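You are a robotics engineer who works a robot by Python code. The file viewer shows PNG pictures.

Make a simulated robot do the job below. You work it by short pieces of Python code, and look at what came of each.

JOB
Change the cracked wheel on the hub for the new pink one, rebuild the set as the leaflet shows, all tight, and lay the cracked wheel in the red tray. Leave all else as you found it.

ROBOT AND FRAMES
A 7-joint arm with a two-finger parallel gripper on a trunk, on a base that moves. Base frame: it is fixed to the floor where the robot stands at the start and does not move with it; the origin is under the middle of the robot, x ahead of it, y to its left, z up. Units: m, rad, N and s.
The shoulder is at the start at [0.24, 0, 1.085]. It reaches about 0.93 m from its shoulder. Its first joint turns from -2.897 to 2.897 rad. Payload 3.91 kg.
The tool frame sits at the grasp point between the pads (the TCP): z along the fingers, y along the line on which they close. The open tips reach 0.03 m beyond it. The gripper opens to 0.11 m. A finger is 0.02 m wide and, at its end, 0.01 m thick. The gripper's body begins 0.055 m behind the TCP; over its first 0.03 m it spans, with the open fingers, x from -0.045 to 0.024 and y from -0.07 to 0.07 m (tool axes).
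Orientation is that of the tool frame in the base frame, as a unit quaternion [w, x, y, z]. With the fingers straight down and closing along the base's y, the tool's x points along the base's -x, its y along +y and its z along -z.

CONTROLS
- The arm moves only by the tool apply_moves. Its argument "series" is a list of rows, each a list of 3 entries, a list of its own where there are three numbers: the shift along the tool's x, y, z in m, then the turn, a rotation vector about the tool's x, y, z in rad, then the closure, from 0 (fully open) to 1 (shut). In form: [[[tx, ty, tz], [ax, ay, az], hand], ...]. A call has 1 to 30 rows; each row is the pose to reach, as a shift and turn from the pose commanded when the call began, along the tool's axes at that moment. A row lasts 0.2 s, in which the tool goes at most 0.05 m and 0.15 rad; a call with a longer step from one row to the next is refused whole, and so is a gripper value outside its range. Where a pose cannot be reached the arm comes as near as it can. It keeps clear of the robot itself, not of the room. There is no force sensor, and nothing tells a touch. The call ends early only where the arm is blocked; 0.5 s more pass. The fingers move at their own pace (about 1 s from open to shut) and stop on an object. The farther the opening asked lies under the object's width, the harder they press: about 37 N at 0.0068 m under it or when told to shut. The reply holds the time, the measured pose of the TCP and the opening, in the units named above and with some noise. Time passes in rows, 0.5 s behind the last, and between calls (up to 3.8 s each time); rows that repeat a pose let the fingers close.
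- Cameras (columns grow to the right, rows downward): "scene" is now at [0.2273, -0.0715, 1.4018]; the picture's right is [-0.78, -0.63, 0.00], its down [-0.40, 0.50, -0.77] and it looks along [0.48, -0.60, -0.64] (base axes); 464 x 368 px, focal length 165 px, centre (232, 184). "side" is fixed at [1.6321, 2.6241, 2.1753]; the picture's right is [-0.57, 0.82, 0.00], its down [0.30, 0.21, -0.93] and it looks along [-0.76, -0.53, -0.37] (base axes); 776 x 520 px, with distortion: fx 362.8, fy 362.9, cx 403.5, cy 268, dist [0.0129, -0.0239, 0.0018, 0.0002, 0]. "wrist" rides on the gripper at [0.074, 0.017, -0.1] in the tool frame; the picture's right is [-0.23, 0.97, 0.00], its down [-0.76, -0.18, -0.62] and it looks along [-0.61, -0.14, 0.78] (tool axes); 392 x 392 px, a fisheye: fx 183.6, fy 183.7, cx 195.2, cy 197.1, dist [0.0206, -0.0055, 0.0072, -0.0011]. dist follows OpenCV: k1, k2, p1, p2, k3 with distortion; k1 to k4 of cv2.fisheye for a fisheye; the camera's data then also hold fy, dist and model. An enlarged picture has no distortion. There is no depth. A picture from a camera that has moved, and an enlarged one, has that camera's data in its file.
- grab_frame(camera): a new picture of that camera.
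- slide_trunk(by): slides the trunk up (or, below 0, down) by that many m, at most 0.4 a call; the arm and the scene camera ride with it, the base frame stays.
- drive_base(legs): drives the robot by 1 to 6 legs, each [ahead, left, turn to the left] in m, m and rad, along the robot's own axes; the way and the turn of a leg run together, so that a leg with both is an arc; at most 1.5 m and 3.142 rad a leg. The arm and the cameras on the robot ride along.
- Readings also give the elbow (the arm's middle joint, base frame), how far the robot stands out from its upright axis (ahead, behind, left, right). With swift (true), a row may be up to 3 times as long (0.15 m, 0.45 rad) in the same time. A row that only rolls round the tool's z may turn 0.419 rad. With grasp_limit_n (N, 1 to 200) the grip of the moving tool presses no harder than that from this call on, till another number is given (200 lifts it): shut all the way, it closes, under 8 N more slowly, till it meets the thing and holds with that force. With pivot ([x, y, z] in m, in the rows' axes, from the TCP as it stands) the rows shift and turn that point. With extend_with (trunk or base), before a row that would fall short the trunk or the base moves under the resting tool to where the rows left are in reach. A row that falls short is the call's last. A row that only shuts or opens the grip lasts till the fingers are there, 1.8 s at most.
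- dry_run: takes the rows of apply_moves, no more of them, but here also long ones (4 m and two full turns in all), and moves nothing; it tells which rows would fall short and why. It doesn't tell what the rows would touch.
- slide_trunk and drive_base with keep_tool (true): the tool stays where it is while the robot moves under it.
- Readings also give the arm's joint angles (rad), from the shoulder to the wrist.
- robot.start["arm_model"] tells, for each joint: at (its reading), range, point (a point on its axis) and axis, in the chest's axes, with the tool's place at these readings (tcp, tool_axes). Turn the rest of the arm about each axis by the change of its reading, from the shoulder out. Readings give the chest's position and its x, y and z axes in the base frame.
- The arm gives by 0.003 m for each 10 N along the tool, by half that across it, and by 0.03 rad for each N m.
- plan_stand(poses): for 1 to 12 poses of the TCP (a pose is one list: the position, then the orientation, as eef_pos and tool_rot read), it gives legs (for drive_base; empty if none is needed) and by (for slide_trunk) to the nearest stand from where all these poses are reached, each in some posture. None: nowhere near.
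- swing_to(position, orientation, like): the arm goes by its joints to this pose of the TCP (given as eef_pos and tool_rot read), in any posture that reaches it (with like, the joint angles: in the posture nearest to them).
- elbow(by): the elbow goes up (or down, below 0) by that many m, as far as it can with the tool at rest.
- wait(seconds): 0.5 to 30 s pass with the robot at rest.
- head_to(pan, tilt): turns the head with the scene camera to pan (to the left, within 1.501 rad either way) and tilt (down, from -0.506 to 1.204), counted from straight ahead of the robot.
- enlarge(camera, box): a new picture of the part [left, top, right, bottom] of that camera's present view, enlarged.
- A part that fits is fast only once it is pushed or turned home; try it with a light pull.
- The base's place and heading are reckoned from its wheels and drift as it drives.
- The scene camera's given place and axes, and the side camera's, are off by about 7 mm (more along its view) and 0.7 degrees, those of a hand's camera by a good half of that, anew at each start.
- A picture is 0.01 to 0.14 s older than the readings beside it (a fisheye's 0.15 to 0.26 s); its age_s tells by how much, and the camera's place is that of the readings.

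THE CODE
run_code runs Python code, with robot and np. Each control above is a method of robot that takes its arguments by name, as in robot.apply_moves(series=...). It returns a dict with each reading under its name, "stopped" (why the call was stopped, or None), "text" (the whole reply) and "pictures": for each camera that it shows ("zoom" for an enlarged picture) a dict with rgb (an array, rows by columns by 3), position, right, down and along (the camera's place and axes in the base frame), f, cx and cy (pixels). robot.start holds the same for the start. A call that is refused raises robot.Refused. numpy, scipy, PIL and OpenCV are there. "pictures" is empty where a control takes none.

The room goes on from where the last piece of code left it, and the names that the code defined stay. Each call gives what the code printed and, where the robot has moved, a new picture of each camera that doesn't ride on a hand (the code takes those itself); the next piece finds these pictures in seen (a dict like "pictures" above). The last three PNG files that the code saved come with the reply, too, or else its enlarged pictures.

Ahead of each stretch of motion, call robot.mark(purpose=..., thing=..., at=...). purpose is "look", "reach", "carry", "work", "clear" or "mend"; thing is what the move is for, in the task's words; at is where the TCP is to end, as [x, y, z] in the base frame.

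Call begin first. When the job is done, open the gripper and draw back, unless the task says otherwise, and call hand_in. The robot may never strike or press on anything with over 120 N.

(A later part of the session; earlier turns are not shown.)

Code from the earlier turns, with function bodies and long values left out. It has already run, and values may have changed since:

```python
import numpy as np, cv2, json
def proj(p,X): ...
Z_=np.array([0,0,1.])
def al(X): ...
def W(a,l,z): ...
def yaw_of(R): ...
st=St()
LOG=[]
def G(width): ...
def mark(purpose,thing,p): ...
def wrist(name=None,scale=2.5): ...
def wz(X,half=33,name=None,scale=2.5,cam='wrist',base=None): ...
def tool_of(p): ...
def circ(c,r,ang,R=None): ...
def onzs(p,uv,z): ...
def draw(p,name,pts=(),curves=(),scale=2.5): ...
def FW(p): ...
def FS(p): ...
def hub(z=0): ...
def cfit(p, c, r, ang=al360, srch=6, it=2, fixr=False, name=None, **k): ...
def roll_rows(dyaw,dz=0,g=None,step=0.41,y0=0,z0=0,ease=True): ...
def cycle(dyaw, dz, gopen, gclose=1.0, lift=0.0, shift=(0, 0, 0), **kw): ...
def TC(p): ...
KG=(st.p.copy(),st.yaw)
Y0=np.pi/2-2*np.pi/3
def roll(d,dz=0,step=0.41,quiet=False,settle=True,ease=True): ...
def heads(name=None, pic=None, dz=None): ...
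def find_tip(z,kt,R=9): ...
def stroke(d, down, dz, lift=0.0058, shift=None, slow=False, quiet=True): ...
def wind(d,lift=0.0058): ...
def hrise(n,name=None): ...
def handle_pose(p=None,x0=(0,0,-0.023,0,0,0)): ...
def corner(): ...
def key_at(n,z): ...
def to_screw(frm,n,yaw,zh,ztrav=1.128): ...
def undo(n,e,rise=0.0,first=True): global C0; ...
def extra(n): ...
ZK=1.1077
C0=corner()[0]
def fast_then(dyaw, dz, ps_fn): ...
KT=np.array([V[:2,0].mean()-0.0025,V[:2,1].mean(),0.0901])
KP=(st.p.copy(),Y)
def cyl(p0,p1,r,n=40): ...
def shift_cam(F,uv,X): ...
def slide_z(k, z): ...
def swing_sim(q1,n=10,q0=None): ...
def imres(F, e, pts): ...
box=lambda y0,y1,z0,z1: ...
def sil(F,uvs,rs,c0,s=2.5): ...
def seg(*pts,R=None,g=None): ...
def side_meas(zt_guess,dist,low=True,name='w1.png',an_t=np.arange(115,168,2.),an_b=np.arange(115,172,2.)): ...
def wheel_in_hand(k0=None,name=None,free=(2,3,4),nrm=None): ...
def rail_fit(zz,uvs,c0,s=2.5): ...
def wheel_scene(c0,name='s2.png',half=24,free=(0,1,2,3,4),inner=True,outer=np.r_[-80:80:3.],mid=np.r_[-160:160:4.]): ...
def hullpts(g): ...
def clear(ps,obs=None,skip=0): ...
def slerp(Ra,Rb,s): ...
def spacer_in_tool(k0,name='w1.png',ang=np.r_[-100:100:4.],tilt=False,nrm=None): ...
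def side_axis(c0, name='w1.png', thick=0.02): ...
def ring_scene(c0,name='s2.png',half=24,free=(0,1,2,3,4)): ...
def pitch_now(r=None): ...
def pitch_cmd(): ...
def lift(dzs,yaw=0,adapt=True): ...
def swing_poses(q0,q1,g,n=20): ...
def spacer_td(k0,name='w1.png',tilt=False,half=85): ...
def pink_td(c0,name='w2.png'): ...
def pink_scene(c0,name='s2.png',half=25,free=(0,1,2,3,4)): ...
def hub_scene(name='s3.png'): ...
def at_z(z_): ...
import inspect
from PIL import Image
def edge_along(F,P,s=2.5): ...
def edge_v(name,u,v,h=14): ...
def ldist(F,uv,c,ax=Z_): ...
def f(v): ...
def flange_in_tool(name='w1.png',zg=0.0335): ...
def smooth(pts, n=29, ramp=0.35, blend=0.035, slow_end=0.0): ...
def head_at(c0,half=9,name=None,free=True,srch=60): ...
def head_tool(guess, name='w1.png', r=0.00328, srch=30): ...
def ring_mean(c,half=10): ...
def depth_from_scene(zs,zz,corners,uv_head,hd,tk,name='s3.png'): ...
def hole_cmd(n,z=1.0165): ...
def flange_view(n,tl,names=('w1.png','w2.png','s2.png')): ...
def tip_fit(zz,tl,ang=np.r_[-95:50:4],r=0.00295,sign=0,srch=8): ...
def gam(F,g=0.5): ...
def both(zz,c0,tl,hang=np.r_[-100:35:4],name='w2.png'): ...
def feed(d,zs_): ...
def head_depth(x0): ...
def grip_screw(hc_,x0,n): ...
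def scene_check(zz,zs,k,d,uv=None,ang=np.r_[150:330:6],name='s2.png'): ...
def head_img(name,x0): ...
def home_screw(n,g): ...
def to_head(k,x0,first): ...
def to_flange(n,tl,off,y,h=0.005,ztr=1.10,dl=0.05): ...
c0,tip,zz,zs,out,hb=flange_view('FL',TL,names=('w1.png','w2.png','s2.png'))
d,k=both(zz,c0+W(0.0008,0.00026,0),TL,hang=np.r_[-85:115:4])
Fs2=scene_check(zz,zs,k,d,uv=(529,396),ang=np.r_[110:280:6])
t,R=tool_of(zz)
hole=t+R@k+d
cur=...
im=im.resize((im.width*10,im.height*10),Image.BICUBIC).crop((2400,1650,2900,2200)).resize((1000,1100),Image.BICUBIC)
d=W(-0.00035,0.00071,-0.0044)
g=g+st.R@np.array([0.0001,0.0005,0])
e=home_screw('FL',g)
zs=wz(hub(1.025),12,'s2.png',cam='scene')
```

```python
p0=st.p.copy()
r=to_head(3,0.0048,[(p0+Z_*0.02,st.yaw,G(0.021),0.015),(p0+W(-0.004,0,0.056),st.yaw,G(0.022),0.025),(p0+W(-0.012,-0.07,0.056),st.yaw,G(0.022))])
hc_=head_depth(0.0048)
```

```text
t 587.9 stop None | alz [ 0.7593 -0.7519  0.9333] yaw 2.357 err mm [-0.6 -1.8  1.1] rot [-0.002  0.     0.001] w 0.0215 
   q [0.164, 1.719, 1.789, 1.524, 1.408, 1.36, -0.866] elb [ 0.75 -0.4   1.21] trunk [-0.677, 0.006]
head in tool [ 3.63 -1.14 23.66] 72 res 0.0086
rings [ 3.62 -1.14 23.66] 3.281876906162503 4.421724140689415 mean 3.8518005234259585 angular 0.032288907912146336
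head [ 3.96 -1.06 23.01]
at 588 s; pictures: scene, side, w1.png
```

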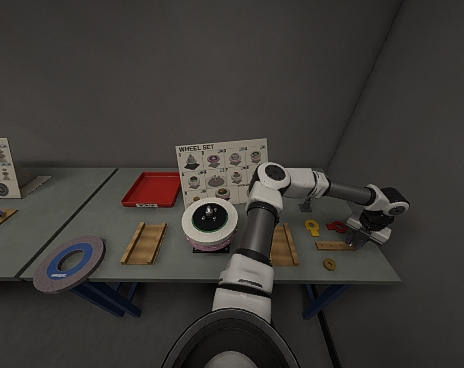

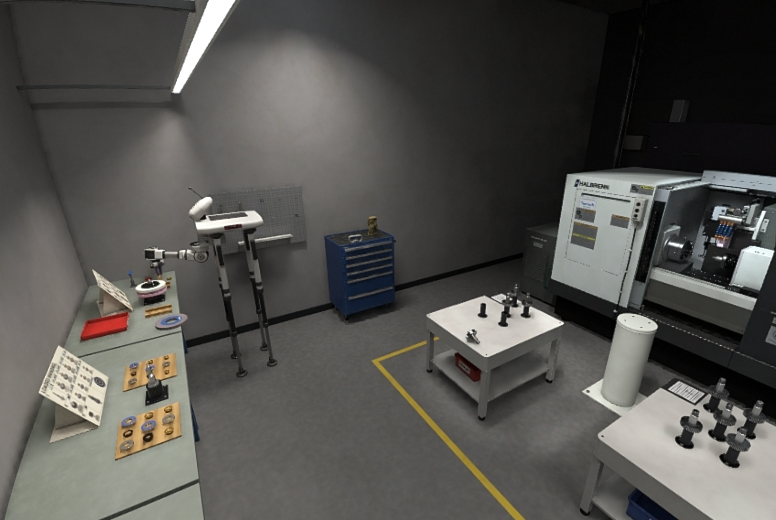

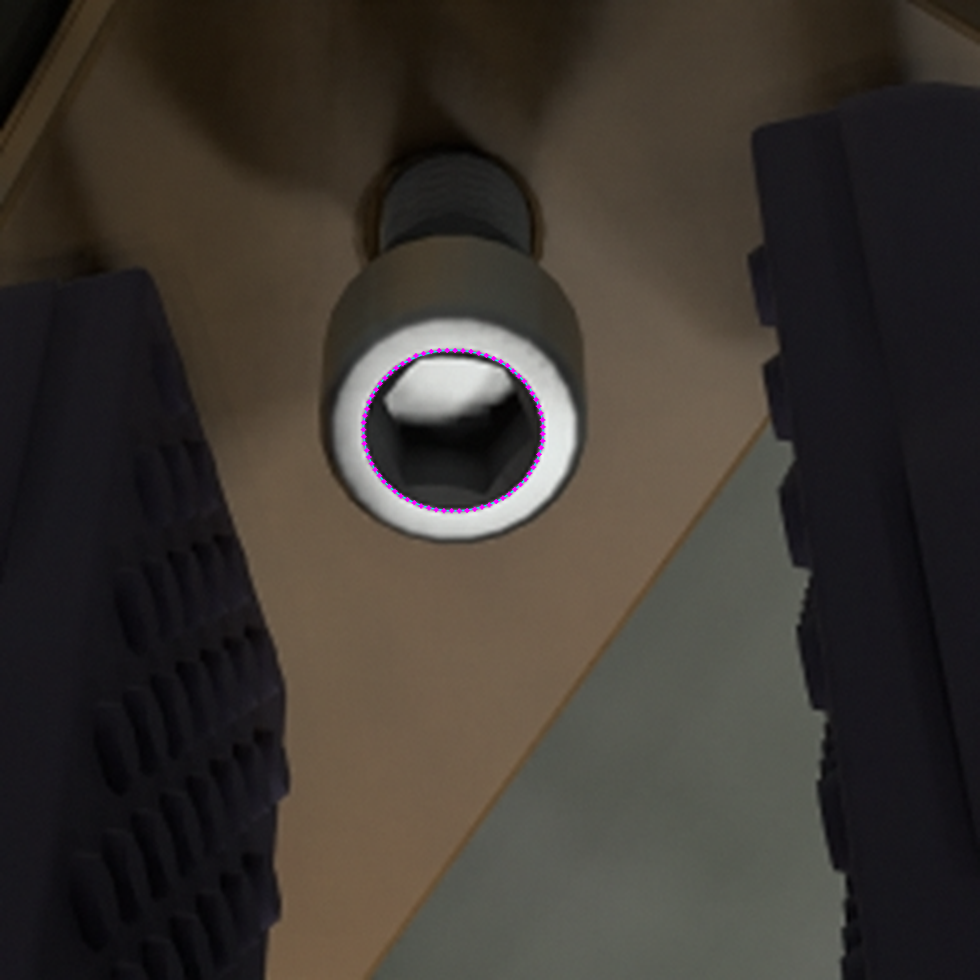

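```python
hc2=slide_z(hc_,hc_[2]+0.001)
hd,tk,zz,zs=grip_screw(hc2,0.0047,'BL')
wk=wrist('w3.png')
```

```text
t 590.6 stop None | alz [ 0.7578 -0.75    0.9531] yaw 2.360 err mm [-1.9 -1.6  4. ] rot [-0.004 -0.001  0.003] w 0.0087 
   q [0.152, 1.744, 1.766, 1.536, 1.388, 1.381, -0.864] elb [ 0.75 -0.39  1.22] trunk [-0.677, 0.006]
head [ 4.8  -0.26 25.5 ] 41 2.349718000312735e-05 tip [ 4.9   0.16 51.5 ] 31 2.1784818051990684e-05
at 591 s; pictures: scene, side, w1.png, s2.png, w3.png
```

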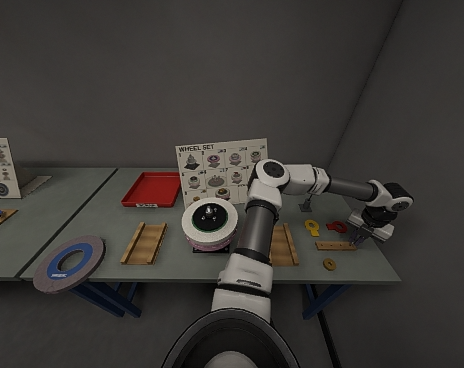

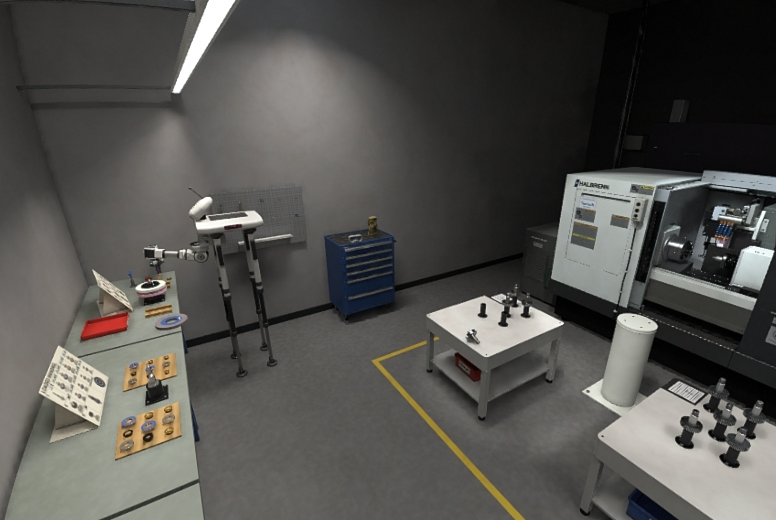

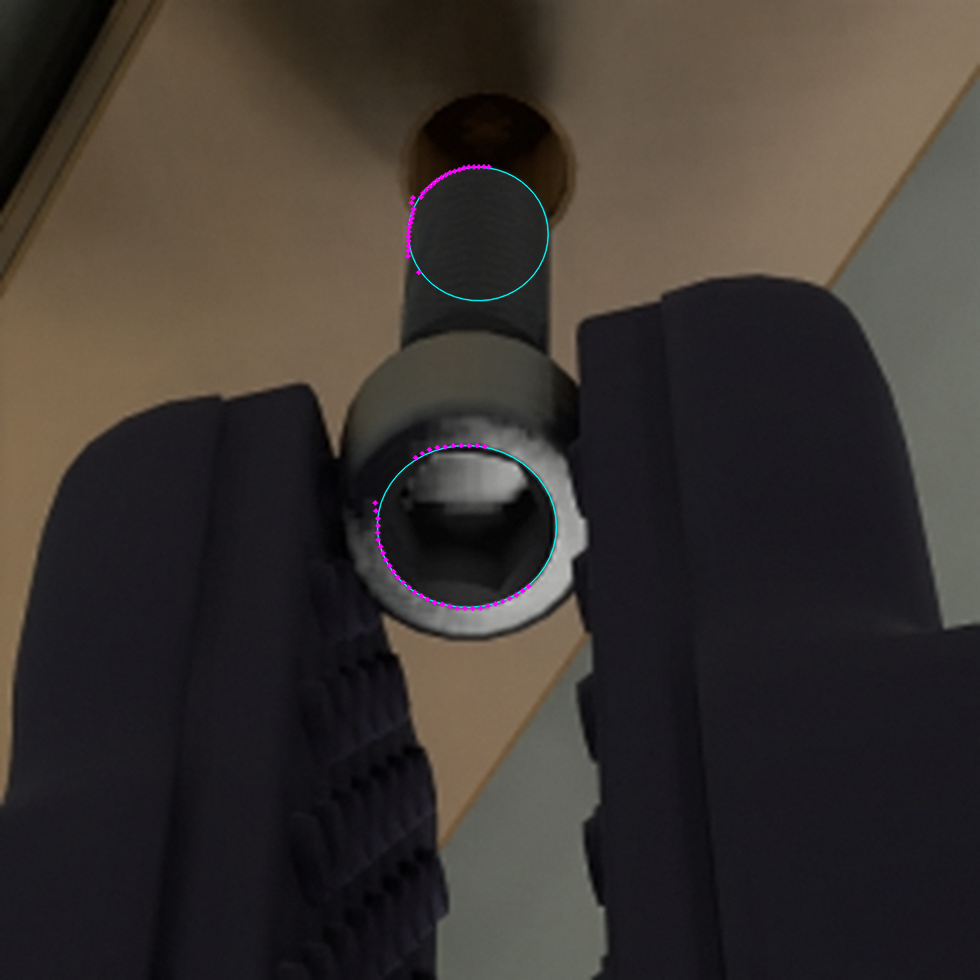

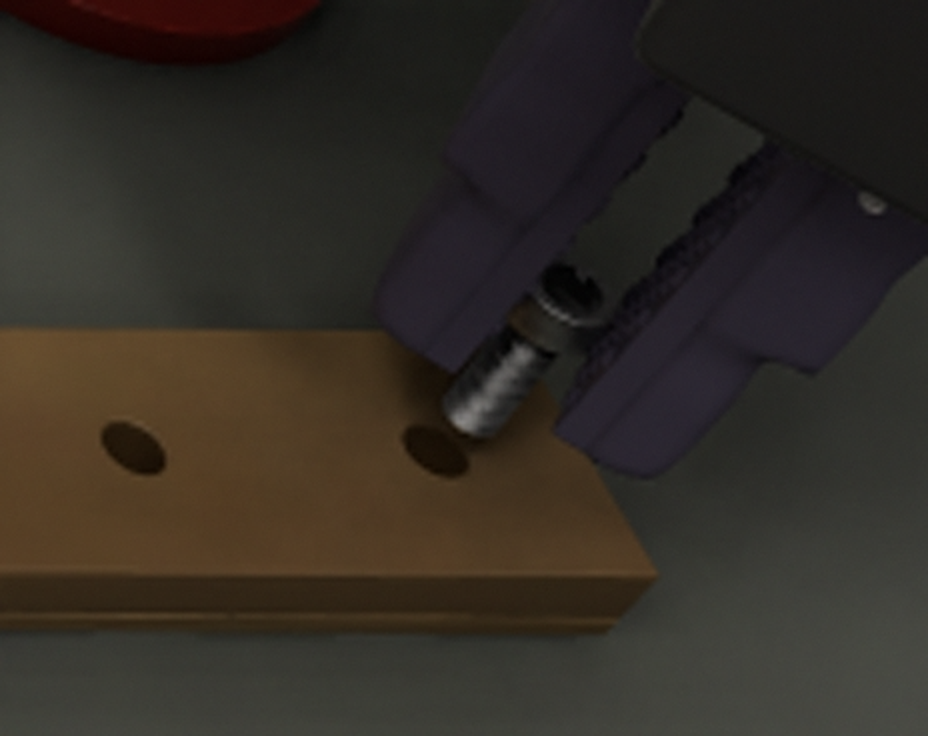

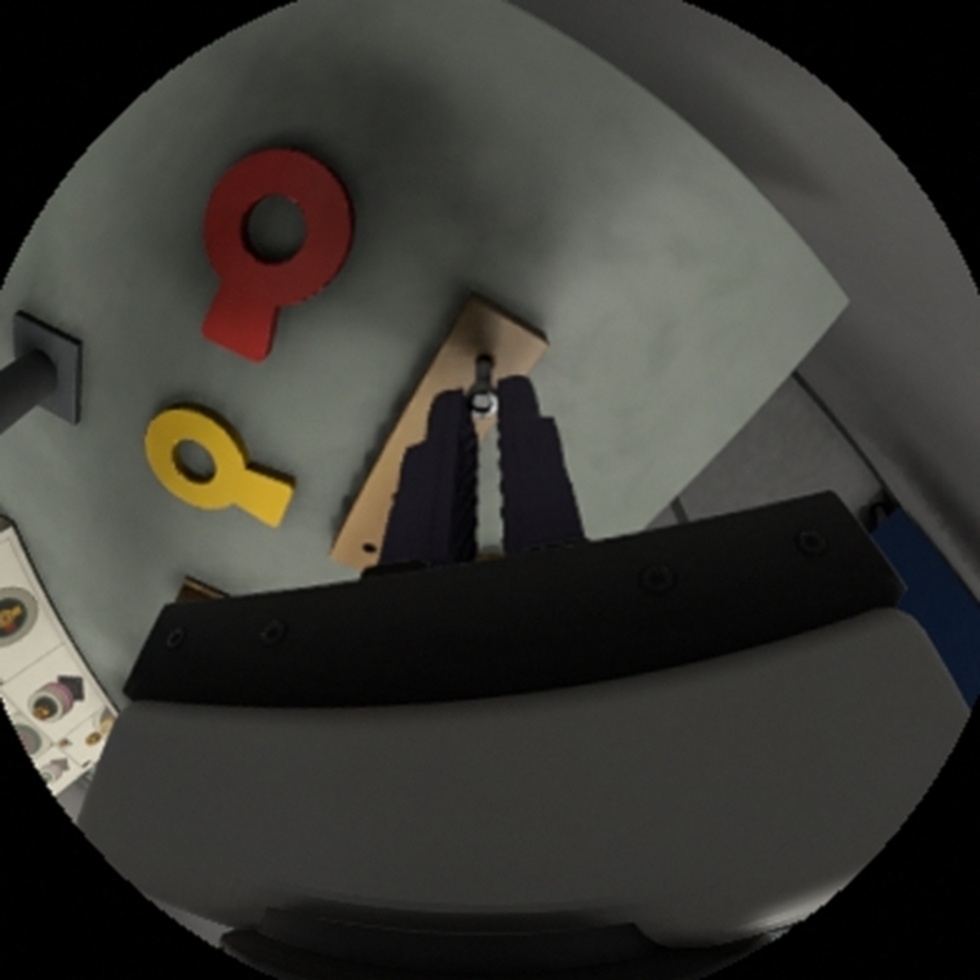

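```python
h2,k2=depth_from_scene(zs,zz,[(455,375),(553,433)],(571,294),hd,tk)
TL=k2+np.array([0.0001,0.0001,-0.0001])
t,R=tool_of(wk); Fk=FW(wk)
for nm,uv in (('red',(275,228)),('yellow',(195,461))):
    c=onzs(Fk,np.array([uv])/2.5,0.888)[0]; a=cfit(Fk,c,0.0128,srch=4,it=3); print(nm,al(a[0]),a[1:],'cmd',al(a[0]-t+st.p))
r=to_flange('BL',TL,W(0.0008,-0.0003,0),np.pi/4,h=0.006,ztr=1.124,dl=0.08)
c0,tip,zz,zs,out,hb=flange_view('BL',TL,names=('w1.png','w2.png','s2.png'))
```

```text
head [ 4.93 -0.14 25.22] tip [ 5.01  0.19 51.22] [8.91908668902726e-05, 8.919086689031042e-05]
red [ 0.854  -0.7602  0.888 ] (np.float64(0.012920961180567467), 0.00011102415927346891, 60) cmd [ 0.8535 -0.758   0.884 ]
yellow [ 0.8593 -0.6422  0.888 ] (np.float64(0.012807542802817167), 0.00015619033321853226, 60) cmd [ 0.8588 -0.64    0.884 ]
24
t 595.7 stop None | alz [ 0.8233 -0.1952  1.0758] yaw 0.786 err mm [ 0.4 -0.1  2.2] rot [-0.005  0.004  0.   ] w 0.0087 
   q [-1.276, 1.738, 1.356, 1.998, 1.325, 1.693, 1.604] elb [0.54 0.02 1.23] trunk [-0.677, 0.006]
  FR vs model [ 0.84 -0.81] 0.020/60
  BL vs model [0.4  0.04] 0.071/40
  FL vs model [0.91 1.88] 0.015/60
  BR vs model [-0.73  0.24] 0.040/4
BL model hole - tip [-0.48 -0.38 -6.02] white [ 0.7997 -0.2188  1.0082]
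at 596 s; pictures: scene, side, w1.png, w2.png, s2.png
```

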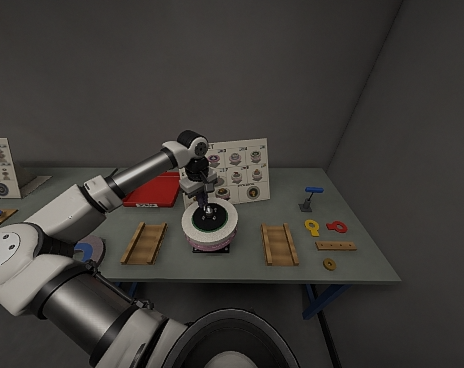

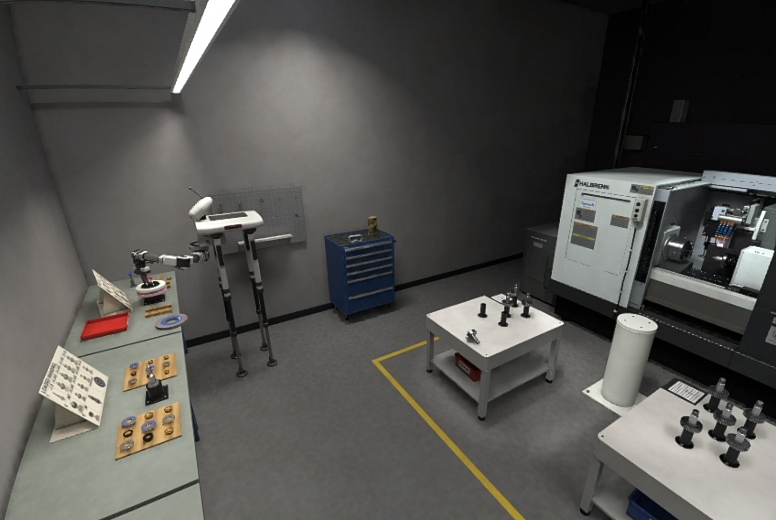

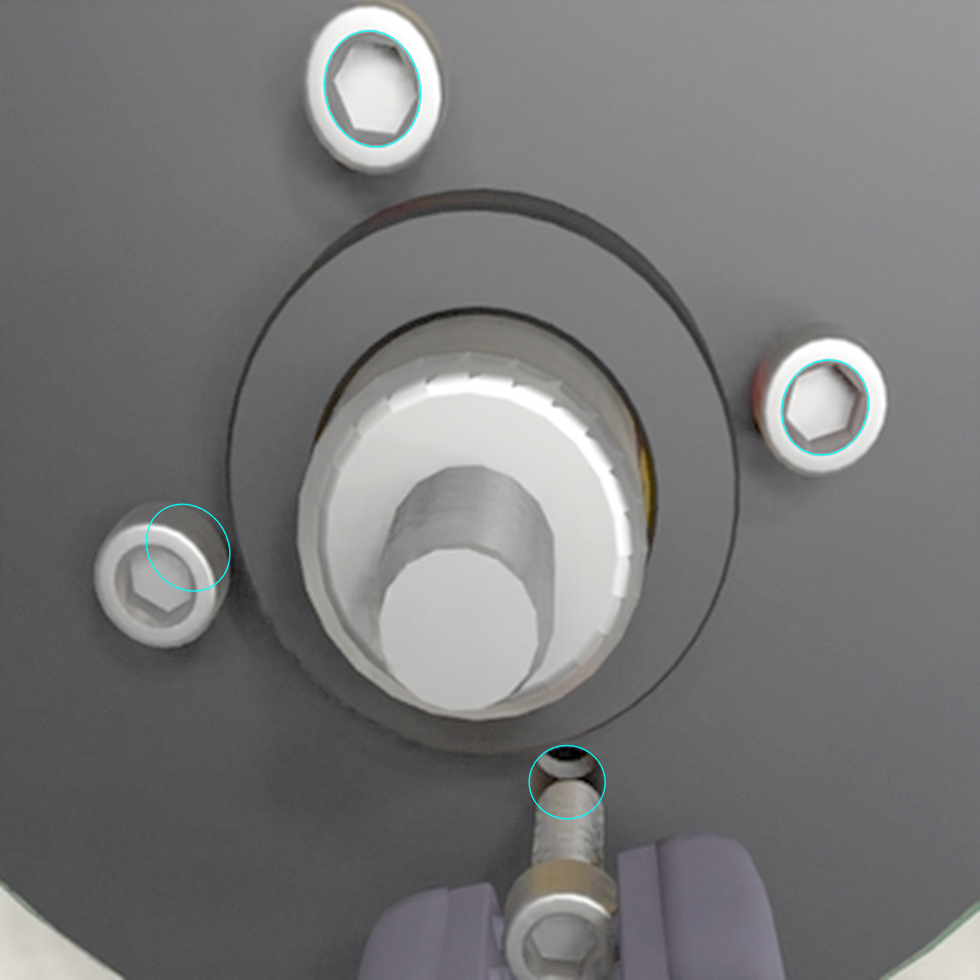

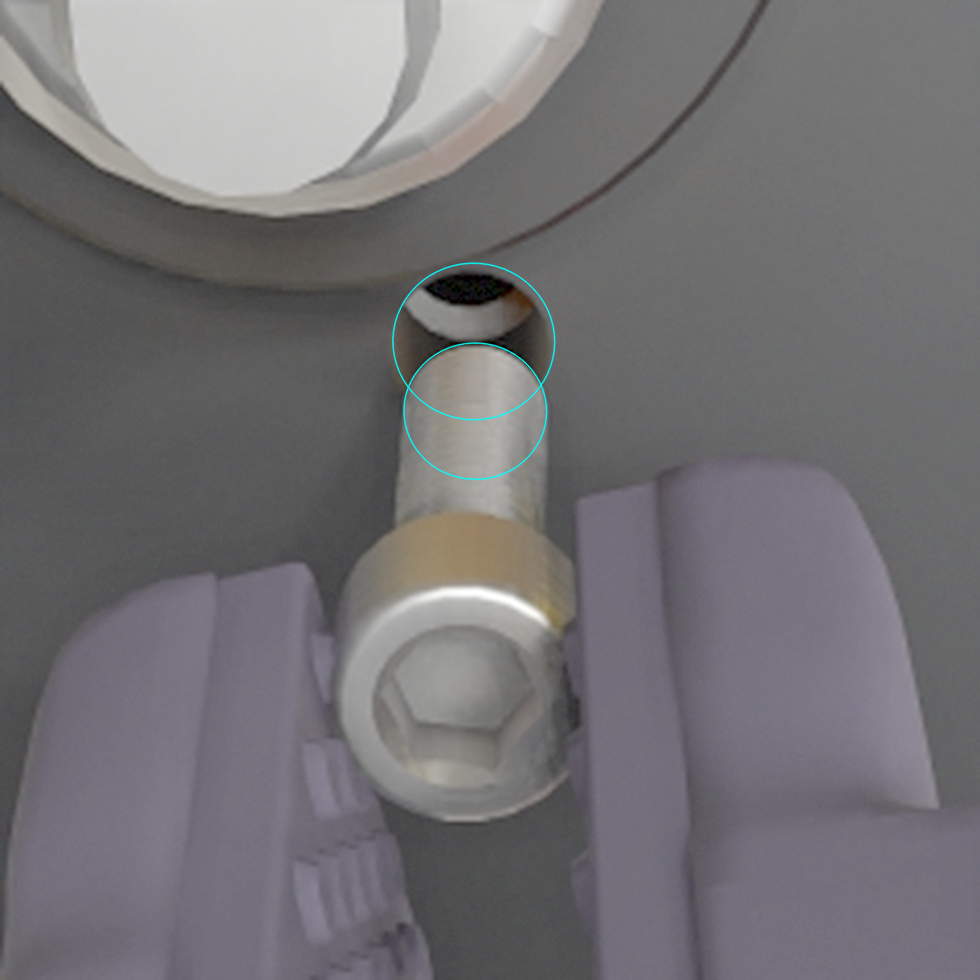

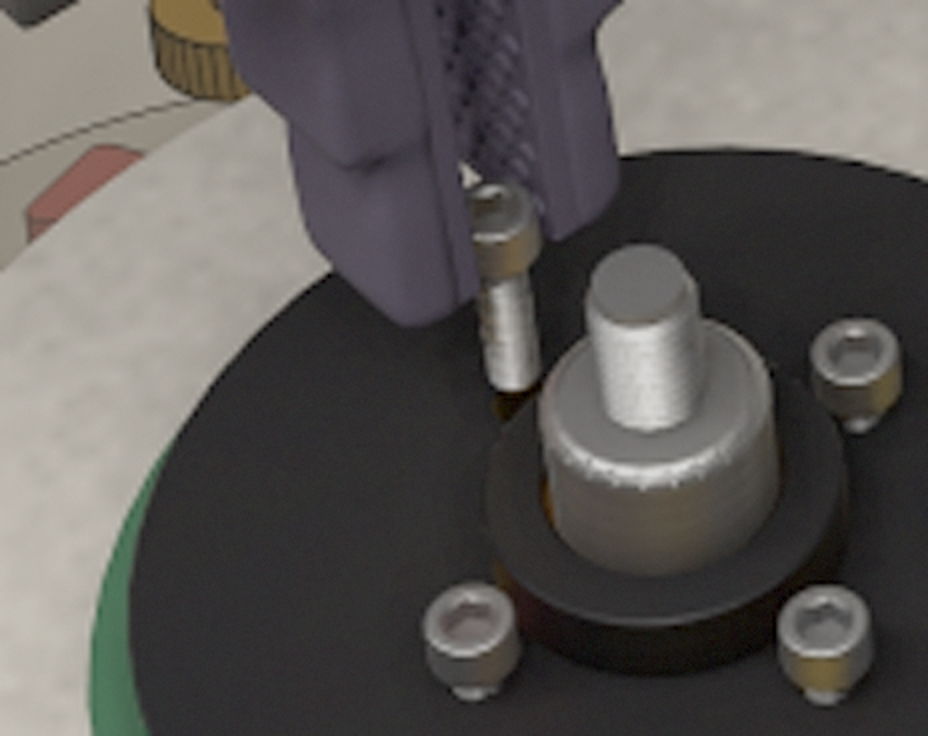

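```python
t,R=tool_of(zz); k,e_=tip_fit(zz,TL,ang=np.r_[-85:110:4],sign=-1); print('tip',k*1000)
zst=wz(hb+Z_*0.0527,14); Fst=FW(zst)
b=cfit(Fst,hb+Z_*0.0527+W(0.0004,0,0),0.00498,ang=np.arange(0,360,6),srch=20,it=3,fixr=True,sign=-1,name='w1.png'); print('stud',al(b[0]-hb)*1000,b[2:])
Fz=FW(zz); hole=onzs(Fz,np.array([[472.5,349]])/2.5,c0[2])[0]
draw(gam(Fz),'w2.png',curves=[circ(hole,0.0035,np.linspace(0,6.29,60)),circ(t+R@k,0.00295,np.linspace(0,6.29,60))])
o=Fz['position']; Fs=FS(zs)
a=cfit(Fs,onzs(Fs,np.array([[641,284]])/2,b[0][2])[0],0.00498,ang=np.arange(0,360,8),srch=4,it=3,fixr=True); uvs=proj(Fs,a[0])[0]; print(uvs*2,a[2:])
for dl in (0,0.0006,0.0012):
    mv=lambda X:X+(o-X)*dl/(o-X)[2]
    S=mv(b[0]); H_=mv(hole); F2=shift_cam(Fs,uvs,S)
    print(dl,'tip px',proj(F2,t+R@k)[0]*2,'head px',proj(F2,t+R@h2)[0]*2,'d',np.round(al(H_-t-R@k)*1000,2))
    if dl==0.0006: draw(gam(F2,0.6),'s2.png',curves=[c@R.T+t for c in cyl(h2,h2+(k-h2)*6/26,0.005)+cyl(h2+(k-h2)*6/26,k,0.003)]+[circ(H_,0.0035,np.linspace(0,6.29,40)),circ(S,0.00498,np.linspace(0,6.29,40))],scale=2.5)
```

```text
tip [ 5.0294  0.2561 51.1214]
stud [-0.1544 -0.4023 52.7   ] (2.730666169007464e-05, 60)
[638.398  280.3495] (5.028227511109061e-05, 35)
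0 tip px [511.6121 366.6781] head px [487.6081 207.8162] d [-0.29 -0.31 -6.02]
0.0006 tip px [511.7172 369.0566] head px [487.7148 210.2519] d [-0.49 -0.44 -5.42]
0.0012 tip px [511.8223 371.4354] head px [487.8215 212.688 ] d [-0.7  -0.56 -4.82]
at 596 s; pictures: w1.png, w2.png, s2.png
```

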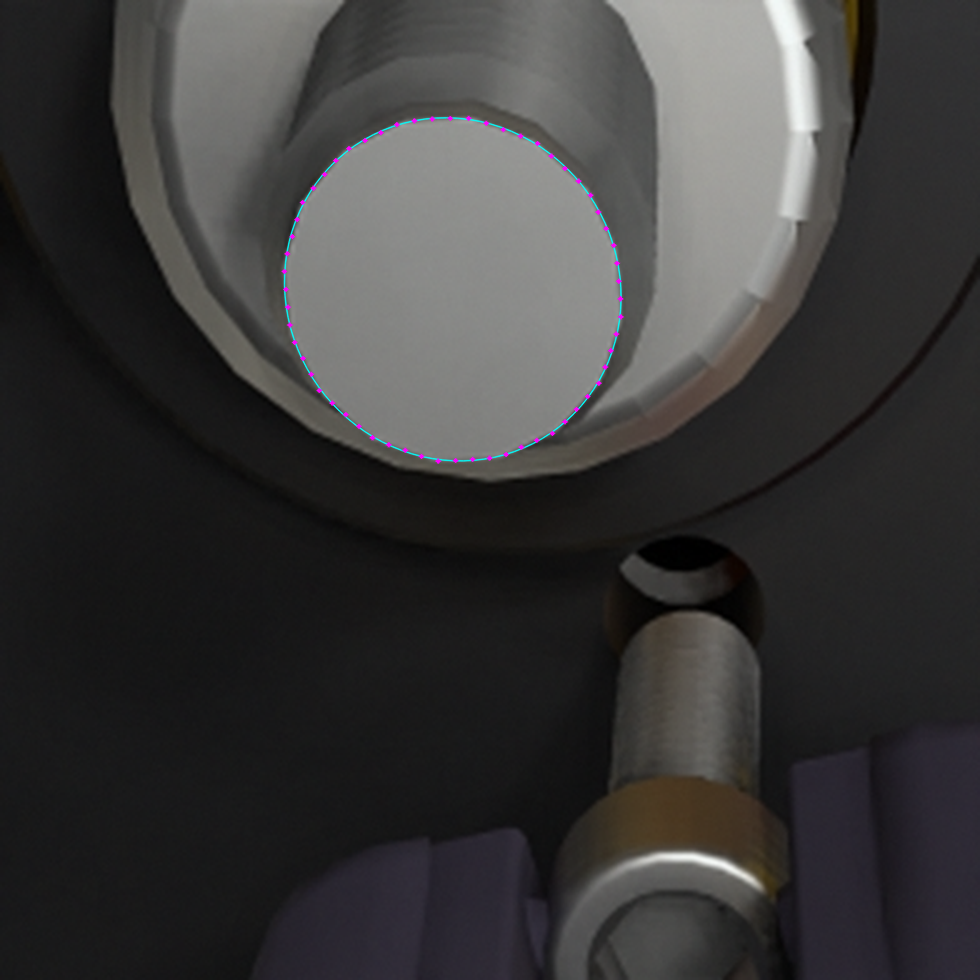

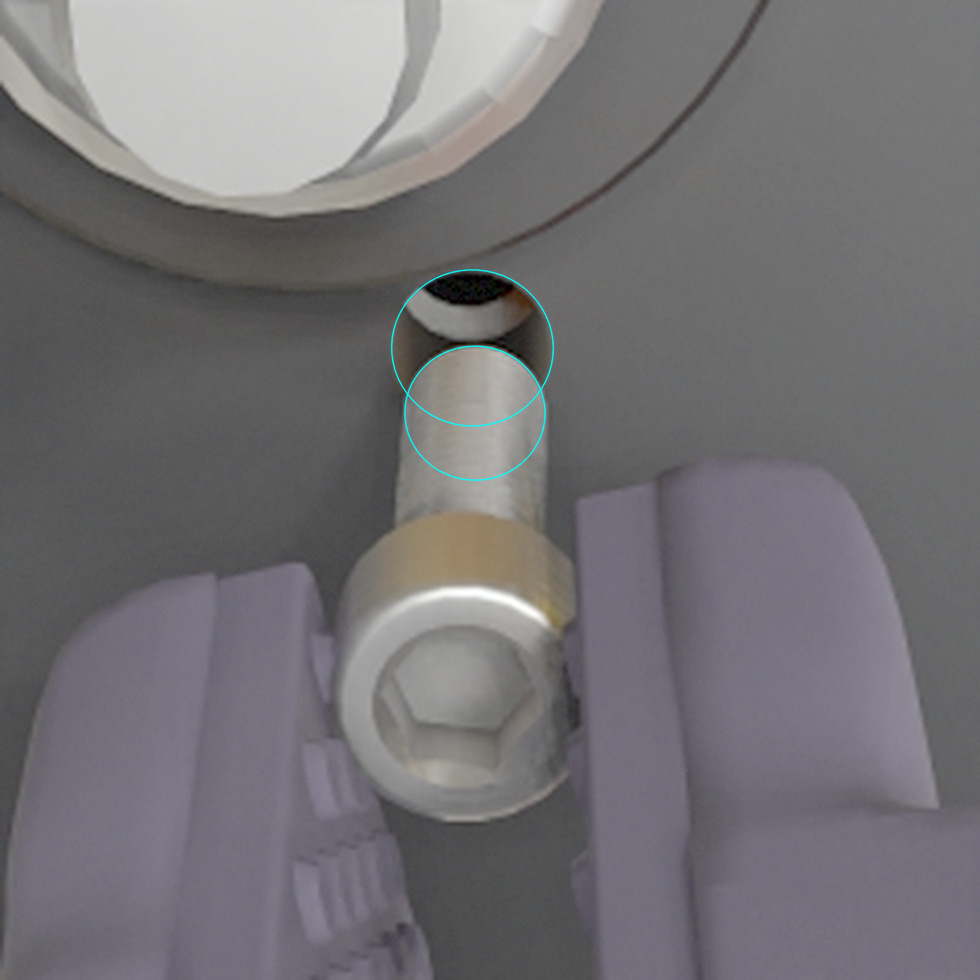

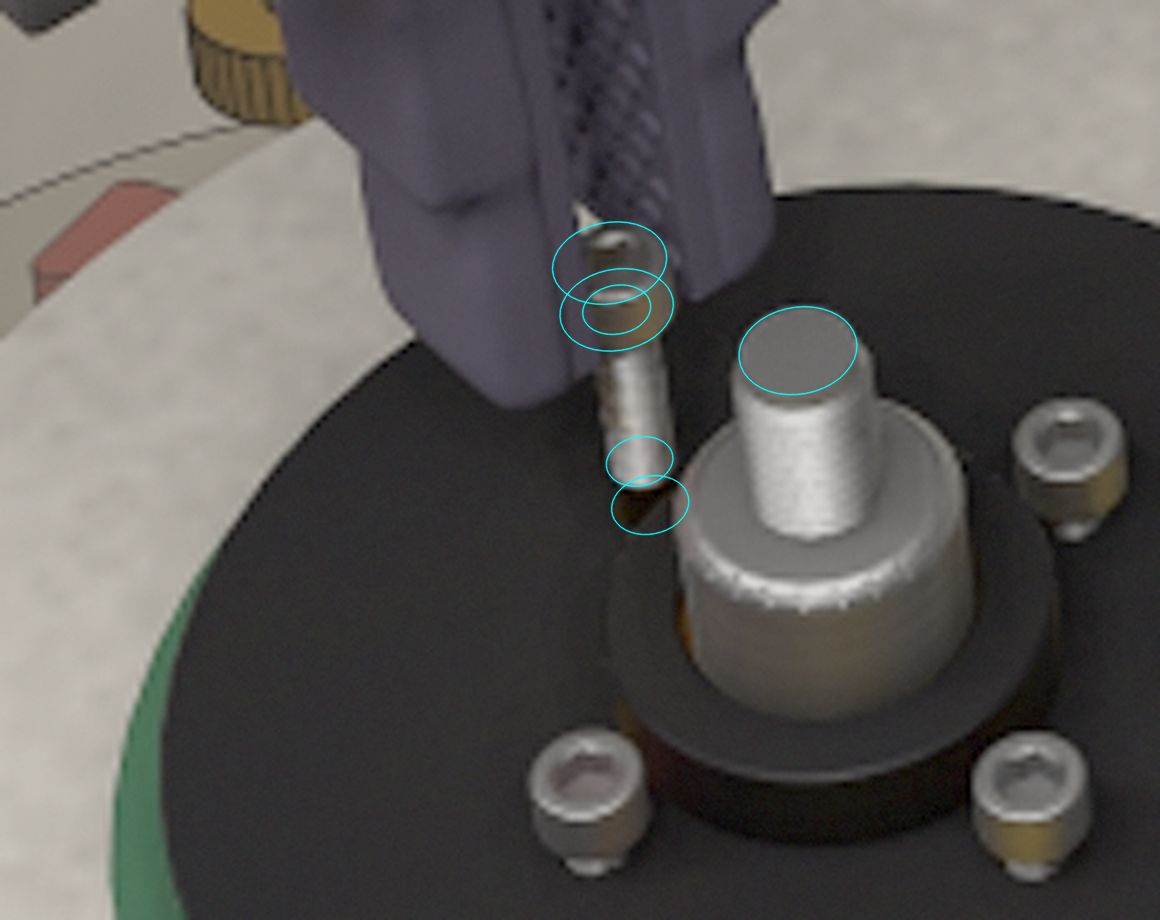

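```python
d=W(-0.0005,-0.00045,-0.0053)
mark('work','socket screw',st.p+d-Z_*0.015)
r,g=feed(d,(0.0036,0.0018,0.0003,-0.0015,-0.0035,-0.005))
head_img('w1.png',0.005)
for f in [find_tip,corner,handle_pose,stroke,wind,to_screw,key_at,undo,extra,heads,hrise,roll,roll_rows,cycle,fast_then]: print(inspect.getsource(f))
print(KT,ZK,Y0,al(KG) if np.size(KG)==3 else KG,KP,C0)
```

```text
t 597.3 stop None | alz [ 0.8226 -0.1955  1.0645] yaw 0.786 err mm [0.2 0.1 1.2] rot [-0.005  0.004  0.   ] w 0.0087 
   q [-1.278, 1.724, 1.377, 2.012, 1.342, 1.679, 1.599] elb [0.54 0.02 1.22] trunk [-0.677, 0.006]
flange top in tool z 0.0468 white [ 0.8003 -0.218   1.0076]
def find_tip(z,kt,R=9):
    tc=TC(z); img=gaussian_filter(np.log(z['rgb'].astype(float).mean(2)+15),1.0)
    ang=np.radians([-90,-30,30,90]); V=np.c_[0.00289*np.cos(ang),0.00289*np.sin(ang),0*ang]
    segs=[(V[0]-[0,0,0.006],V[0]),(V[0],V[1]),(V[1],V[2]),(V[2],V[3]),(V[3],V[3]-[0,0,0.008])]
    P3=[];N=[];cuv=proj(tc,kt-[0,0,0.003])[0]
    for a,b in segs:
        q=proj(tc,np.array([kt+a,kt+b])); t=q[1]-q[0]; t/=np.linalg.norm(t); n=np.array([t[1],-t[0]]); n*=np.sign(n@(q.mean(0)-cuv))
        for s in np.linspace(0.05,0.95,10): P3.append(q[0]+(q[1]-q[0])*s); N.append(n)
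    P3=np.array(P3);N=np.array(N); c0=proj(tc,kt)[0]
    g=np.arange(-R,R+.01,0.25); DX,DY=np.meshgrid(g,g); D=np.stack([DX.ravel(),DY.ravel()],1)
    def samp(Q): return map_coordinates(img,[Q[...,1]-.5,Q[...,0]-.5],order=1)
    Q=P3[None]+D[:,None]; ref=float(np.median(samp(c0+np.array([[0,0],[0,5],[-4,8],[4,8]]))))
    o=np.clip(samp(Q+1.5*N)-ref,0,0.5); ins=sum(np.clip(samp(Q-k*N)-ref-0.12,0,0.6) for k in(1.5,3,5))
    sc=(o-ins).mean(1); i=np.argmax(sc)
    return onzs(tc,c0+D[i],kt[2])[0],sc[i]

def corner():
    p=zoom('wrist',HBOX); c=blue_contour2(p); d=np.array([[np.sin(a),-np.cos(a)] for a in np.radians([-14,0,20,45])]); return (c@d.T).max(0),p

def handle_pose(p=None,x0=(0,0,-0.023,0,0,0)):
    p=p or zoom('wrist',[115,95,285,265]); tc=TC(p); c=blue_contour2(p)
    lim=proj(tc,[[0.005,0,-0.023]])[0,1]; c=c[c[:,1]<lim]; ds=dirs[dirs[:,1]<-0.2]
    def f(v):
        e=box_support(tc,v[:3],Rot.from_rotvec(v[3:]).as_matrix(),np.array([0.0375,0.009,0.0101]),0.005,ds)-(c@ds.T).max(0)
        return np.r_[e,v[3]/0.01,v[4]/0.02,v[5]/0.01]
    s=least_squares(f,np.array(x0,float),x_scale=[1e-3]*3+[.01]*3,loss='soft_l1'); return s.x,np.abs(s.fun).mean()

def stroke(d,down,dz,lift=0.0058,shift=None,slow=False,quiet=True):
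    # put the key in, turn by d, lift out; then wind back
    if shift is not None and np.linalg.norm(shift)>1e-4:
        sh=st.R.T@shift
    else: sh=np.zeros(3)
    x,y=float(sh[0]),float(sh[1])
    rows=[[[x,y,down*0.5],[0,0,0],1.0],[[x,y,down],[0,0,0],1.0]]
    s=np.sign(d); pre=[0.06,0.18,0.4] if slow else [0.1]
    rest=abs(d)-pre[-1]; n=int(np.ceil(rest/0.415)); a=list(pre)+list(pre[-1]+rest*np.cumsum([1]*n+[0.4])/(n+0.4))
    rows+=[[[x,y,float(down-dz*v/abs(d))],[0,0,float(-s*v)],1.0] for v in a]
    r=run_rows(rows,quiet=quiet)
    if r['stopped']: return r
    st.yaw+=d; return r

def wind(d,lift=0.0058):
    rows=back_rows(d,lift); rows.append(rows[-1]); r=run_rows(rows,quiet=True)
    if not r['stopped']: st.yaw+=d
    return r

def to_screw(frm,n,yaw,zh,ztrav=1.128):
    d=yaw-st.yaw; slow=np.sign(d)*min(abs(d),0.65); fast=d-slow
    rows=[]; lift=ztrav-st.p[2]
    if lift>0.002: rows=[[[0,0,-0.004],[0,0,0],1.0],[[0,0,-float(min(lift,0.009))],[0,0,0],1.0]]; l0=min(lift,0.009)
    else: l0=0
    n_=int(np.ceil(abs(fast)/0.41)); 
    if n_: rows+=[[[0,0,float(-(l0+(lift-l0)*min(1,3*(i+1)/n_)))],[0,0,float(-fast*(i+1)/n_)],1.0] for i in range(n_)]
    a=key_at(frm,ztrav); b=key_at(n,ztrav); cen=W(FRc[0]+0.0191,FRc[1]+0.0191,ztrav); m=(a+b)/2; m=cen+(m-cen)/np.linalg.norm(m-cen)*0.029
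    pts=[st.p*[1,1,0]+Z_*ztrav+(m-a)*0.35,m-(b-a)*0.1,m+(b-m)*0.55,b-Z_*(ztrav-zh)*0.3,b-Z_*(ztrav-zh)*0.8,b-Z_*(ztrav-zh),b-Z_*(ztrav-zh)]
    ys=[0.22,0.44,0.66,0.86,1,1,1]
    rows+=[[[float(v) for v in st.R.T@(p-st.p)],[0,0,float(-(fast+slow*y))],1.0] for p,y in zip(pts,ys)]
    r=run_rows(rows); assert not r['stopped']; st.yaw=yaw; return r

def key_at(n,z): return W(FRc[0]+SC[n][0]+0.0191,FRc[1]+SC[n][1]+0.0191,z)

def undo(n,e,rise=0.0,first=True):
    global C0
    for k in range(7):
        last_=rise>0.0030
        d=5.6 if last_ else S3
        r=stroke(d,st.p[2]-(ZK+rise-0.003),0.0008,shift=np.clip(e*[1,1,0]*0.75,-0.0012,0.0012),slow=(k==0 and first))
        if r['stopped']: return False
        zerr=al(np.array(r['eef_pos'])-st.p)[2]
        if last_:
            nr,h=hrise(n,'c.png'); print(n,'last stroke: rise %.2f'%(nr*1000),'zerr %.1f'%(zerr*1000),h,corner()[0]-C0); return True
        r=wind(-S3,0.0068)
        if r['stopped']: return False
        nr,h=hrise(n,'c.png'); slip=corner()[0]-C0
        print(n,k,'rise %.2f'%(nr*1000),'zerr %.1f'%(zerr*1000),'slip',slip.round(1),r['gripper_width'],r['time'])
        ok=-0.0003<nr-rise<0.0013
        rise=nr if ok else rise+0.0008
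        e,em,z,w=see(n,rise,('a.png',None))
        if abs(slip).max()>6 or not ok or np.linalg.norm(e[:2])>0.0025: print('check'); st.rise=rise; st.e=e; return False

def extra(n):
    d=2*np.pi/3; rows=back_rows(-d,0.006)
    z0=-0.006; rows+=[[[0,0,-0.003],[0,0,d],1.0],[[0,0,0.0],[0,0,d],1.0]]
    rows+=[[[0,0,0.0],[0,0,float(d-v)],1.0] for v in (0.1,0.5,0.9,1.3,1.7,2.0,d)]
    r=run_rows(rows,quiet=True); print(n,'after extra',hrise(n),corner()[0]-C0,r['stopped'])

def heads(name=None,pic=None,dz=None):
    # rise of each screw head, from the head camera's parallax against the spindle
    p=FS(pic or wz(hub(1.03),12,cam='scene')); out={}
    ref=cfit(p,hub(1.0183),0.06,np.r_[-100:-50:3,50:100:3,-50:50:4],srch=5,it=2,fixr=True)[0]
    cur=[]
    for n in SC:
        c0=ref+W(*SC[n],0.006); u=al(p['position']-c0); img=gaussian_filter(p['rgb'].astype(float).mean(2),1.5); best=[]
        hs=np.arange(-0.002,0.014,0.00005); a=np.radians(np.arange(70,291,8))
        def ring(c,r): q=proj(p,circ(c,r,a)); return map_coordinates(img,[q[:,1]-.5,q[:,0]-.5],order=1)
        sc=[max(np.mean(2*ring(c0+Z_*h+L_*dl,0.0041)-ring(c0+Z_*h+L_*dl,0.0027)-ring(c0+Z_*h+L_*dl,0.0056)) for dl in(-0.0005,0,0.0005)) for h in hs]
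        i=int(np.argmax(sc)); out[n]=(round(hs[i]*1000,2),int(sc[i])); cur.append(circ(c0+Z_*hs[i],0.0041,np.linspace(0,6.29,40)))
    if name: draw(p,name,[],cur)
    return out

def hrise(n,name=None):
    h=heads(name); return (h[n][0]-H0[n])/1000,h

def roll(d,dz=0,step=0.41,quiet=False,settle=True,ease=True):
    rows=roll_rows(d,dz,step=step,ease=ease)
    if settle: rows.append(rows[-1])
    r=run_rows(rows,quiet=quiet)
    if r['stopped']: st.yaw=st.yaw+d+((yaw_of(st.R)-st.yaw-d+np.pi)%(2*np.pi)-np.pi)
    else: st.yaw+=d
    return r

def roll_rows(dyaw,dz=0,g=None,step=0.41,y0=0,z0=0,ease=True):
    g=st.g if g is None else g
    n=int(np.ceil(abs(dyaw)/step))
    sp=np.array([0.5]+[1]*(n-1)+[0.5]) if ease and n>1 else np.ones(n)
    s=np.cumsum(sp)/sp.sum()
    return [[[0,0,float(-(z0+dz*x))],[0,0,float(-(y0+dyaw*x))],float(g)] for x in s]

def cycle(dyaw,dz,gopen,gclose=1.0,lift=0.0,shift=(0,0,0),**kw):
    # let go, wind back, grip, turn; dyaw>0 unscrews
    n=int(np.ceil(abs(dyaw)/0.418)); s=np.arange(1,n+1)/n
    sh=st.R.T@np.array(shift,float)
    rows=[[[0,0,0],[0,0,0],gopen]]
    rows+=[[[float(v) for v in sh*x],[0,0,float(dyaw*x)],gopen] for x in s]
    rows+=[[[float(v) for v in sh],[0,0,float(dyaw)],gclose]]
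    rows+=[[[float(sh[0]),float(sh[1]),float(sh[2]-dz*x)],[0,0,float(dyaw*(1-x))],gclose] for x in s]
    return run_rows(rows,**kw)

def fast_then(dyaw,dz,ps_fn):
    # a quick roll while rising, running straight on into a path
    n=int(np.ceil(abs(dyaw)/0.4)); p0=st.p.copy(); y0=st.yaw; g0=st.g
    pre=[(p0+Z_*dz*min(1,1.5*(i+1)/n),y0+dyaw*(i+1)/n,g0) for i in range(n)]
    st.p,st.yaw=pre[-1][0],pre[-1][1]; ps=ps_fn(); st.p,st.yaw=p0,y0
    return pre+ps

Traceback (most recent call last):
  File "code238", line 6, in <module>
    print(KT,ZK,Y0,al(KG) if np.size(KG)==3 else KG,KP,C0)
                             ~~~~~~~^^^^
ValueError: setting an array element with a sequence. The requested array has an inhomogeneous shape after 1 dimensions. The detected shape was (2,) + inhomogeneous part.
at 597 s; pictures: scene, side, w1.png
```

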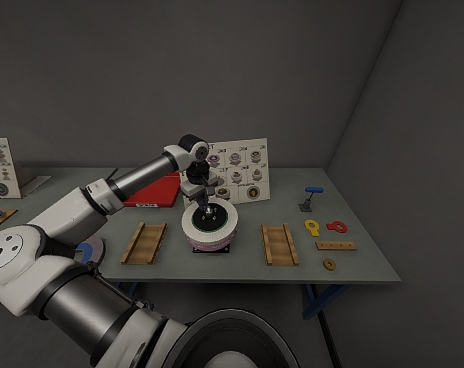

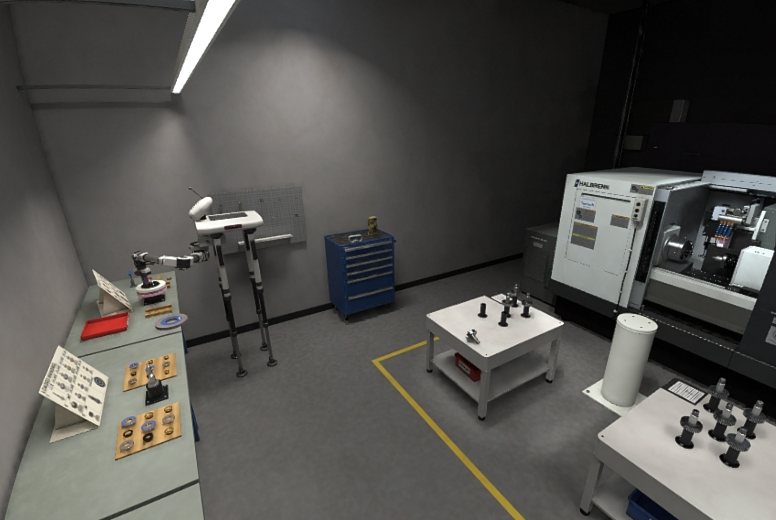

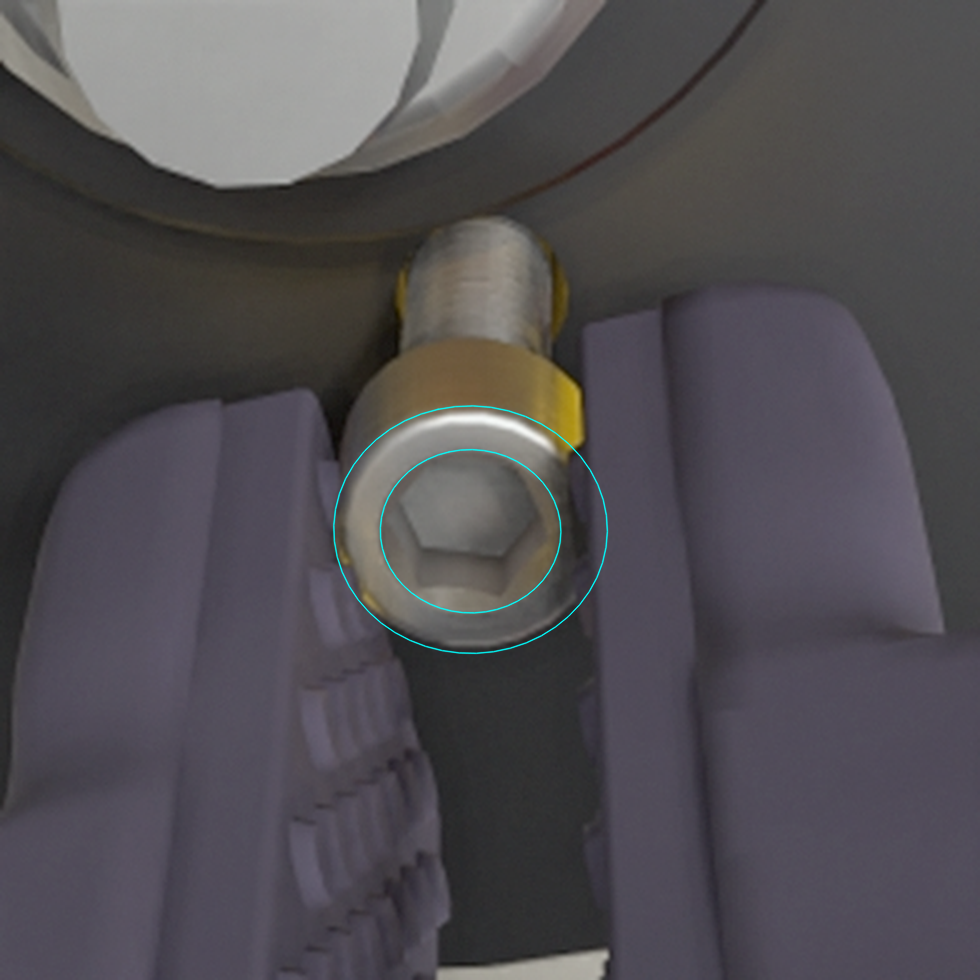

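```python
e=home_screw('BL',g)
for nm in ('KT','ZK','Y0','KG','KP','C0','HBOX','H0','S3','FRc'): print(nm,globals().get(nm))
zk=wz(W(0.962,-0.647,0.97),22,'s2.png',cam='scene')
for p_,R_,r_ in LOG:
    if abs(al(p_)[0]-0.96)<0.06 and al(p_)[1]<-0.5: print(r_['time'],np.round(al(p_),4),'yaw %.3f'%yaw_of(R_),np.round(al(np.array(r_['eef_pos'])-p_)*1000,1),r_['gripper_width'],r_['joint angles'])
```

```text
BL socket-tip mm [-5.85 -5.02 63.66] model [-5.8  -5.06 63.66] rise? 4.0 fit 0.01/34 white [ 0.8003 -0.218   1.0094] tool-cmd [0.4 0.1 2.9] tilt [-0.0027 -0.0014 -0.0008]
KT [-0.003  -0.0003  0.0901]
ZK 1.1077
Y0 -0.5235987755982987
KG (array([ 0.6314, -0.9733,  0.969 ]), 1.5707963267948966)
KP (array([ 0.6317, -0.9744,  0.9735]), 1.5707963267948966)
C0 [-241.9545 -188.875   -77.8473   88.0348]
HBOX [150, 120, 200, 170]
H0 {'FR': -0.3, 'BL': 0.25, 'FL': 0.1, 'BR': -0.05}
S3 5.235987755982989
FRc [ 0.7782 -0.2418]
104.6 [ 0.9573 -0.6584  1.0534] yaw 1.571 [-0.9  0.6  1.9] 0.0499 [0.073, 1.845, 1.772, 1.005, 1.232, 1.55, 0.524]
106.9 [ 0.9596 -0.6505  0.971 ] yaw 1.571 [-0.1  1.   2.4] 0.0364 [0.042, 1.744, 1.824, 1.072, 1.295, 1.433, 0.499]
107.8 [ 0.9599 -0.6515  0.969 ] yaw 1.571 [-0.2  0.8  1.8] 0.0172 [0.047, 1.738, 1.826, 1.063, 1.297, 1.431, 0.503]
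109.6 [ 0.9599 -0.6515  1.054 ] yaw 1.571 [-1.9 -1.1  2.6] 0.0172 [0.059, 1.841, 1.763, 1.011, 1.239, 1.553, 0.531]
307.9 [ 0.9596 -0.6529  1.032 ] yaw 1.571 [-0.6 -0.9  1.6] 0.017 [0.042, 1.682, 1.532, 1.035, 1.492, 1.656, 0.492]
309.7 [ 0.9606 -0.6524  0.9735] yaw 1.571 [-0.2 -0.8  2.2] 0.017 [0.035, 1.606, 1.58, 1.052, 1.534, 1.576, 0.487]
310.7 [ 0.9606 -0.6524  0.9735] yaw 1.571 [-0.7  0.4  1.5] 0.0362 [0.031, 1.606, 1.58, 1.056, 1.534, 1.576, 0.487]
at 599 s; pictures: scene, side, w2.png, s2.png
```

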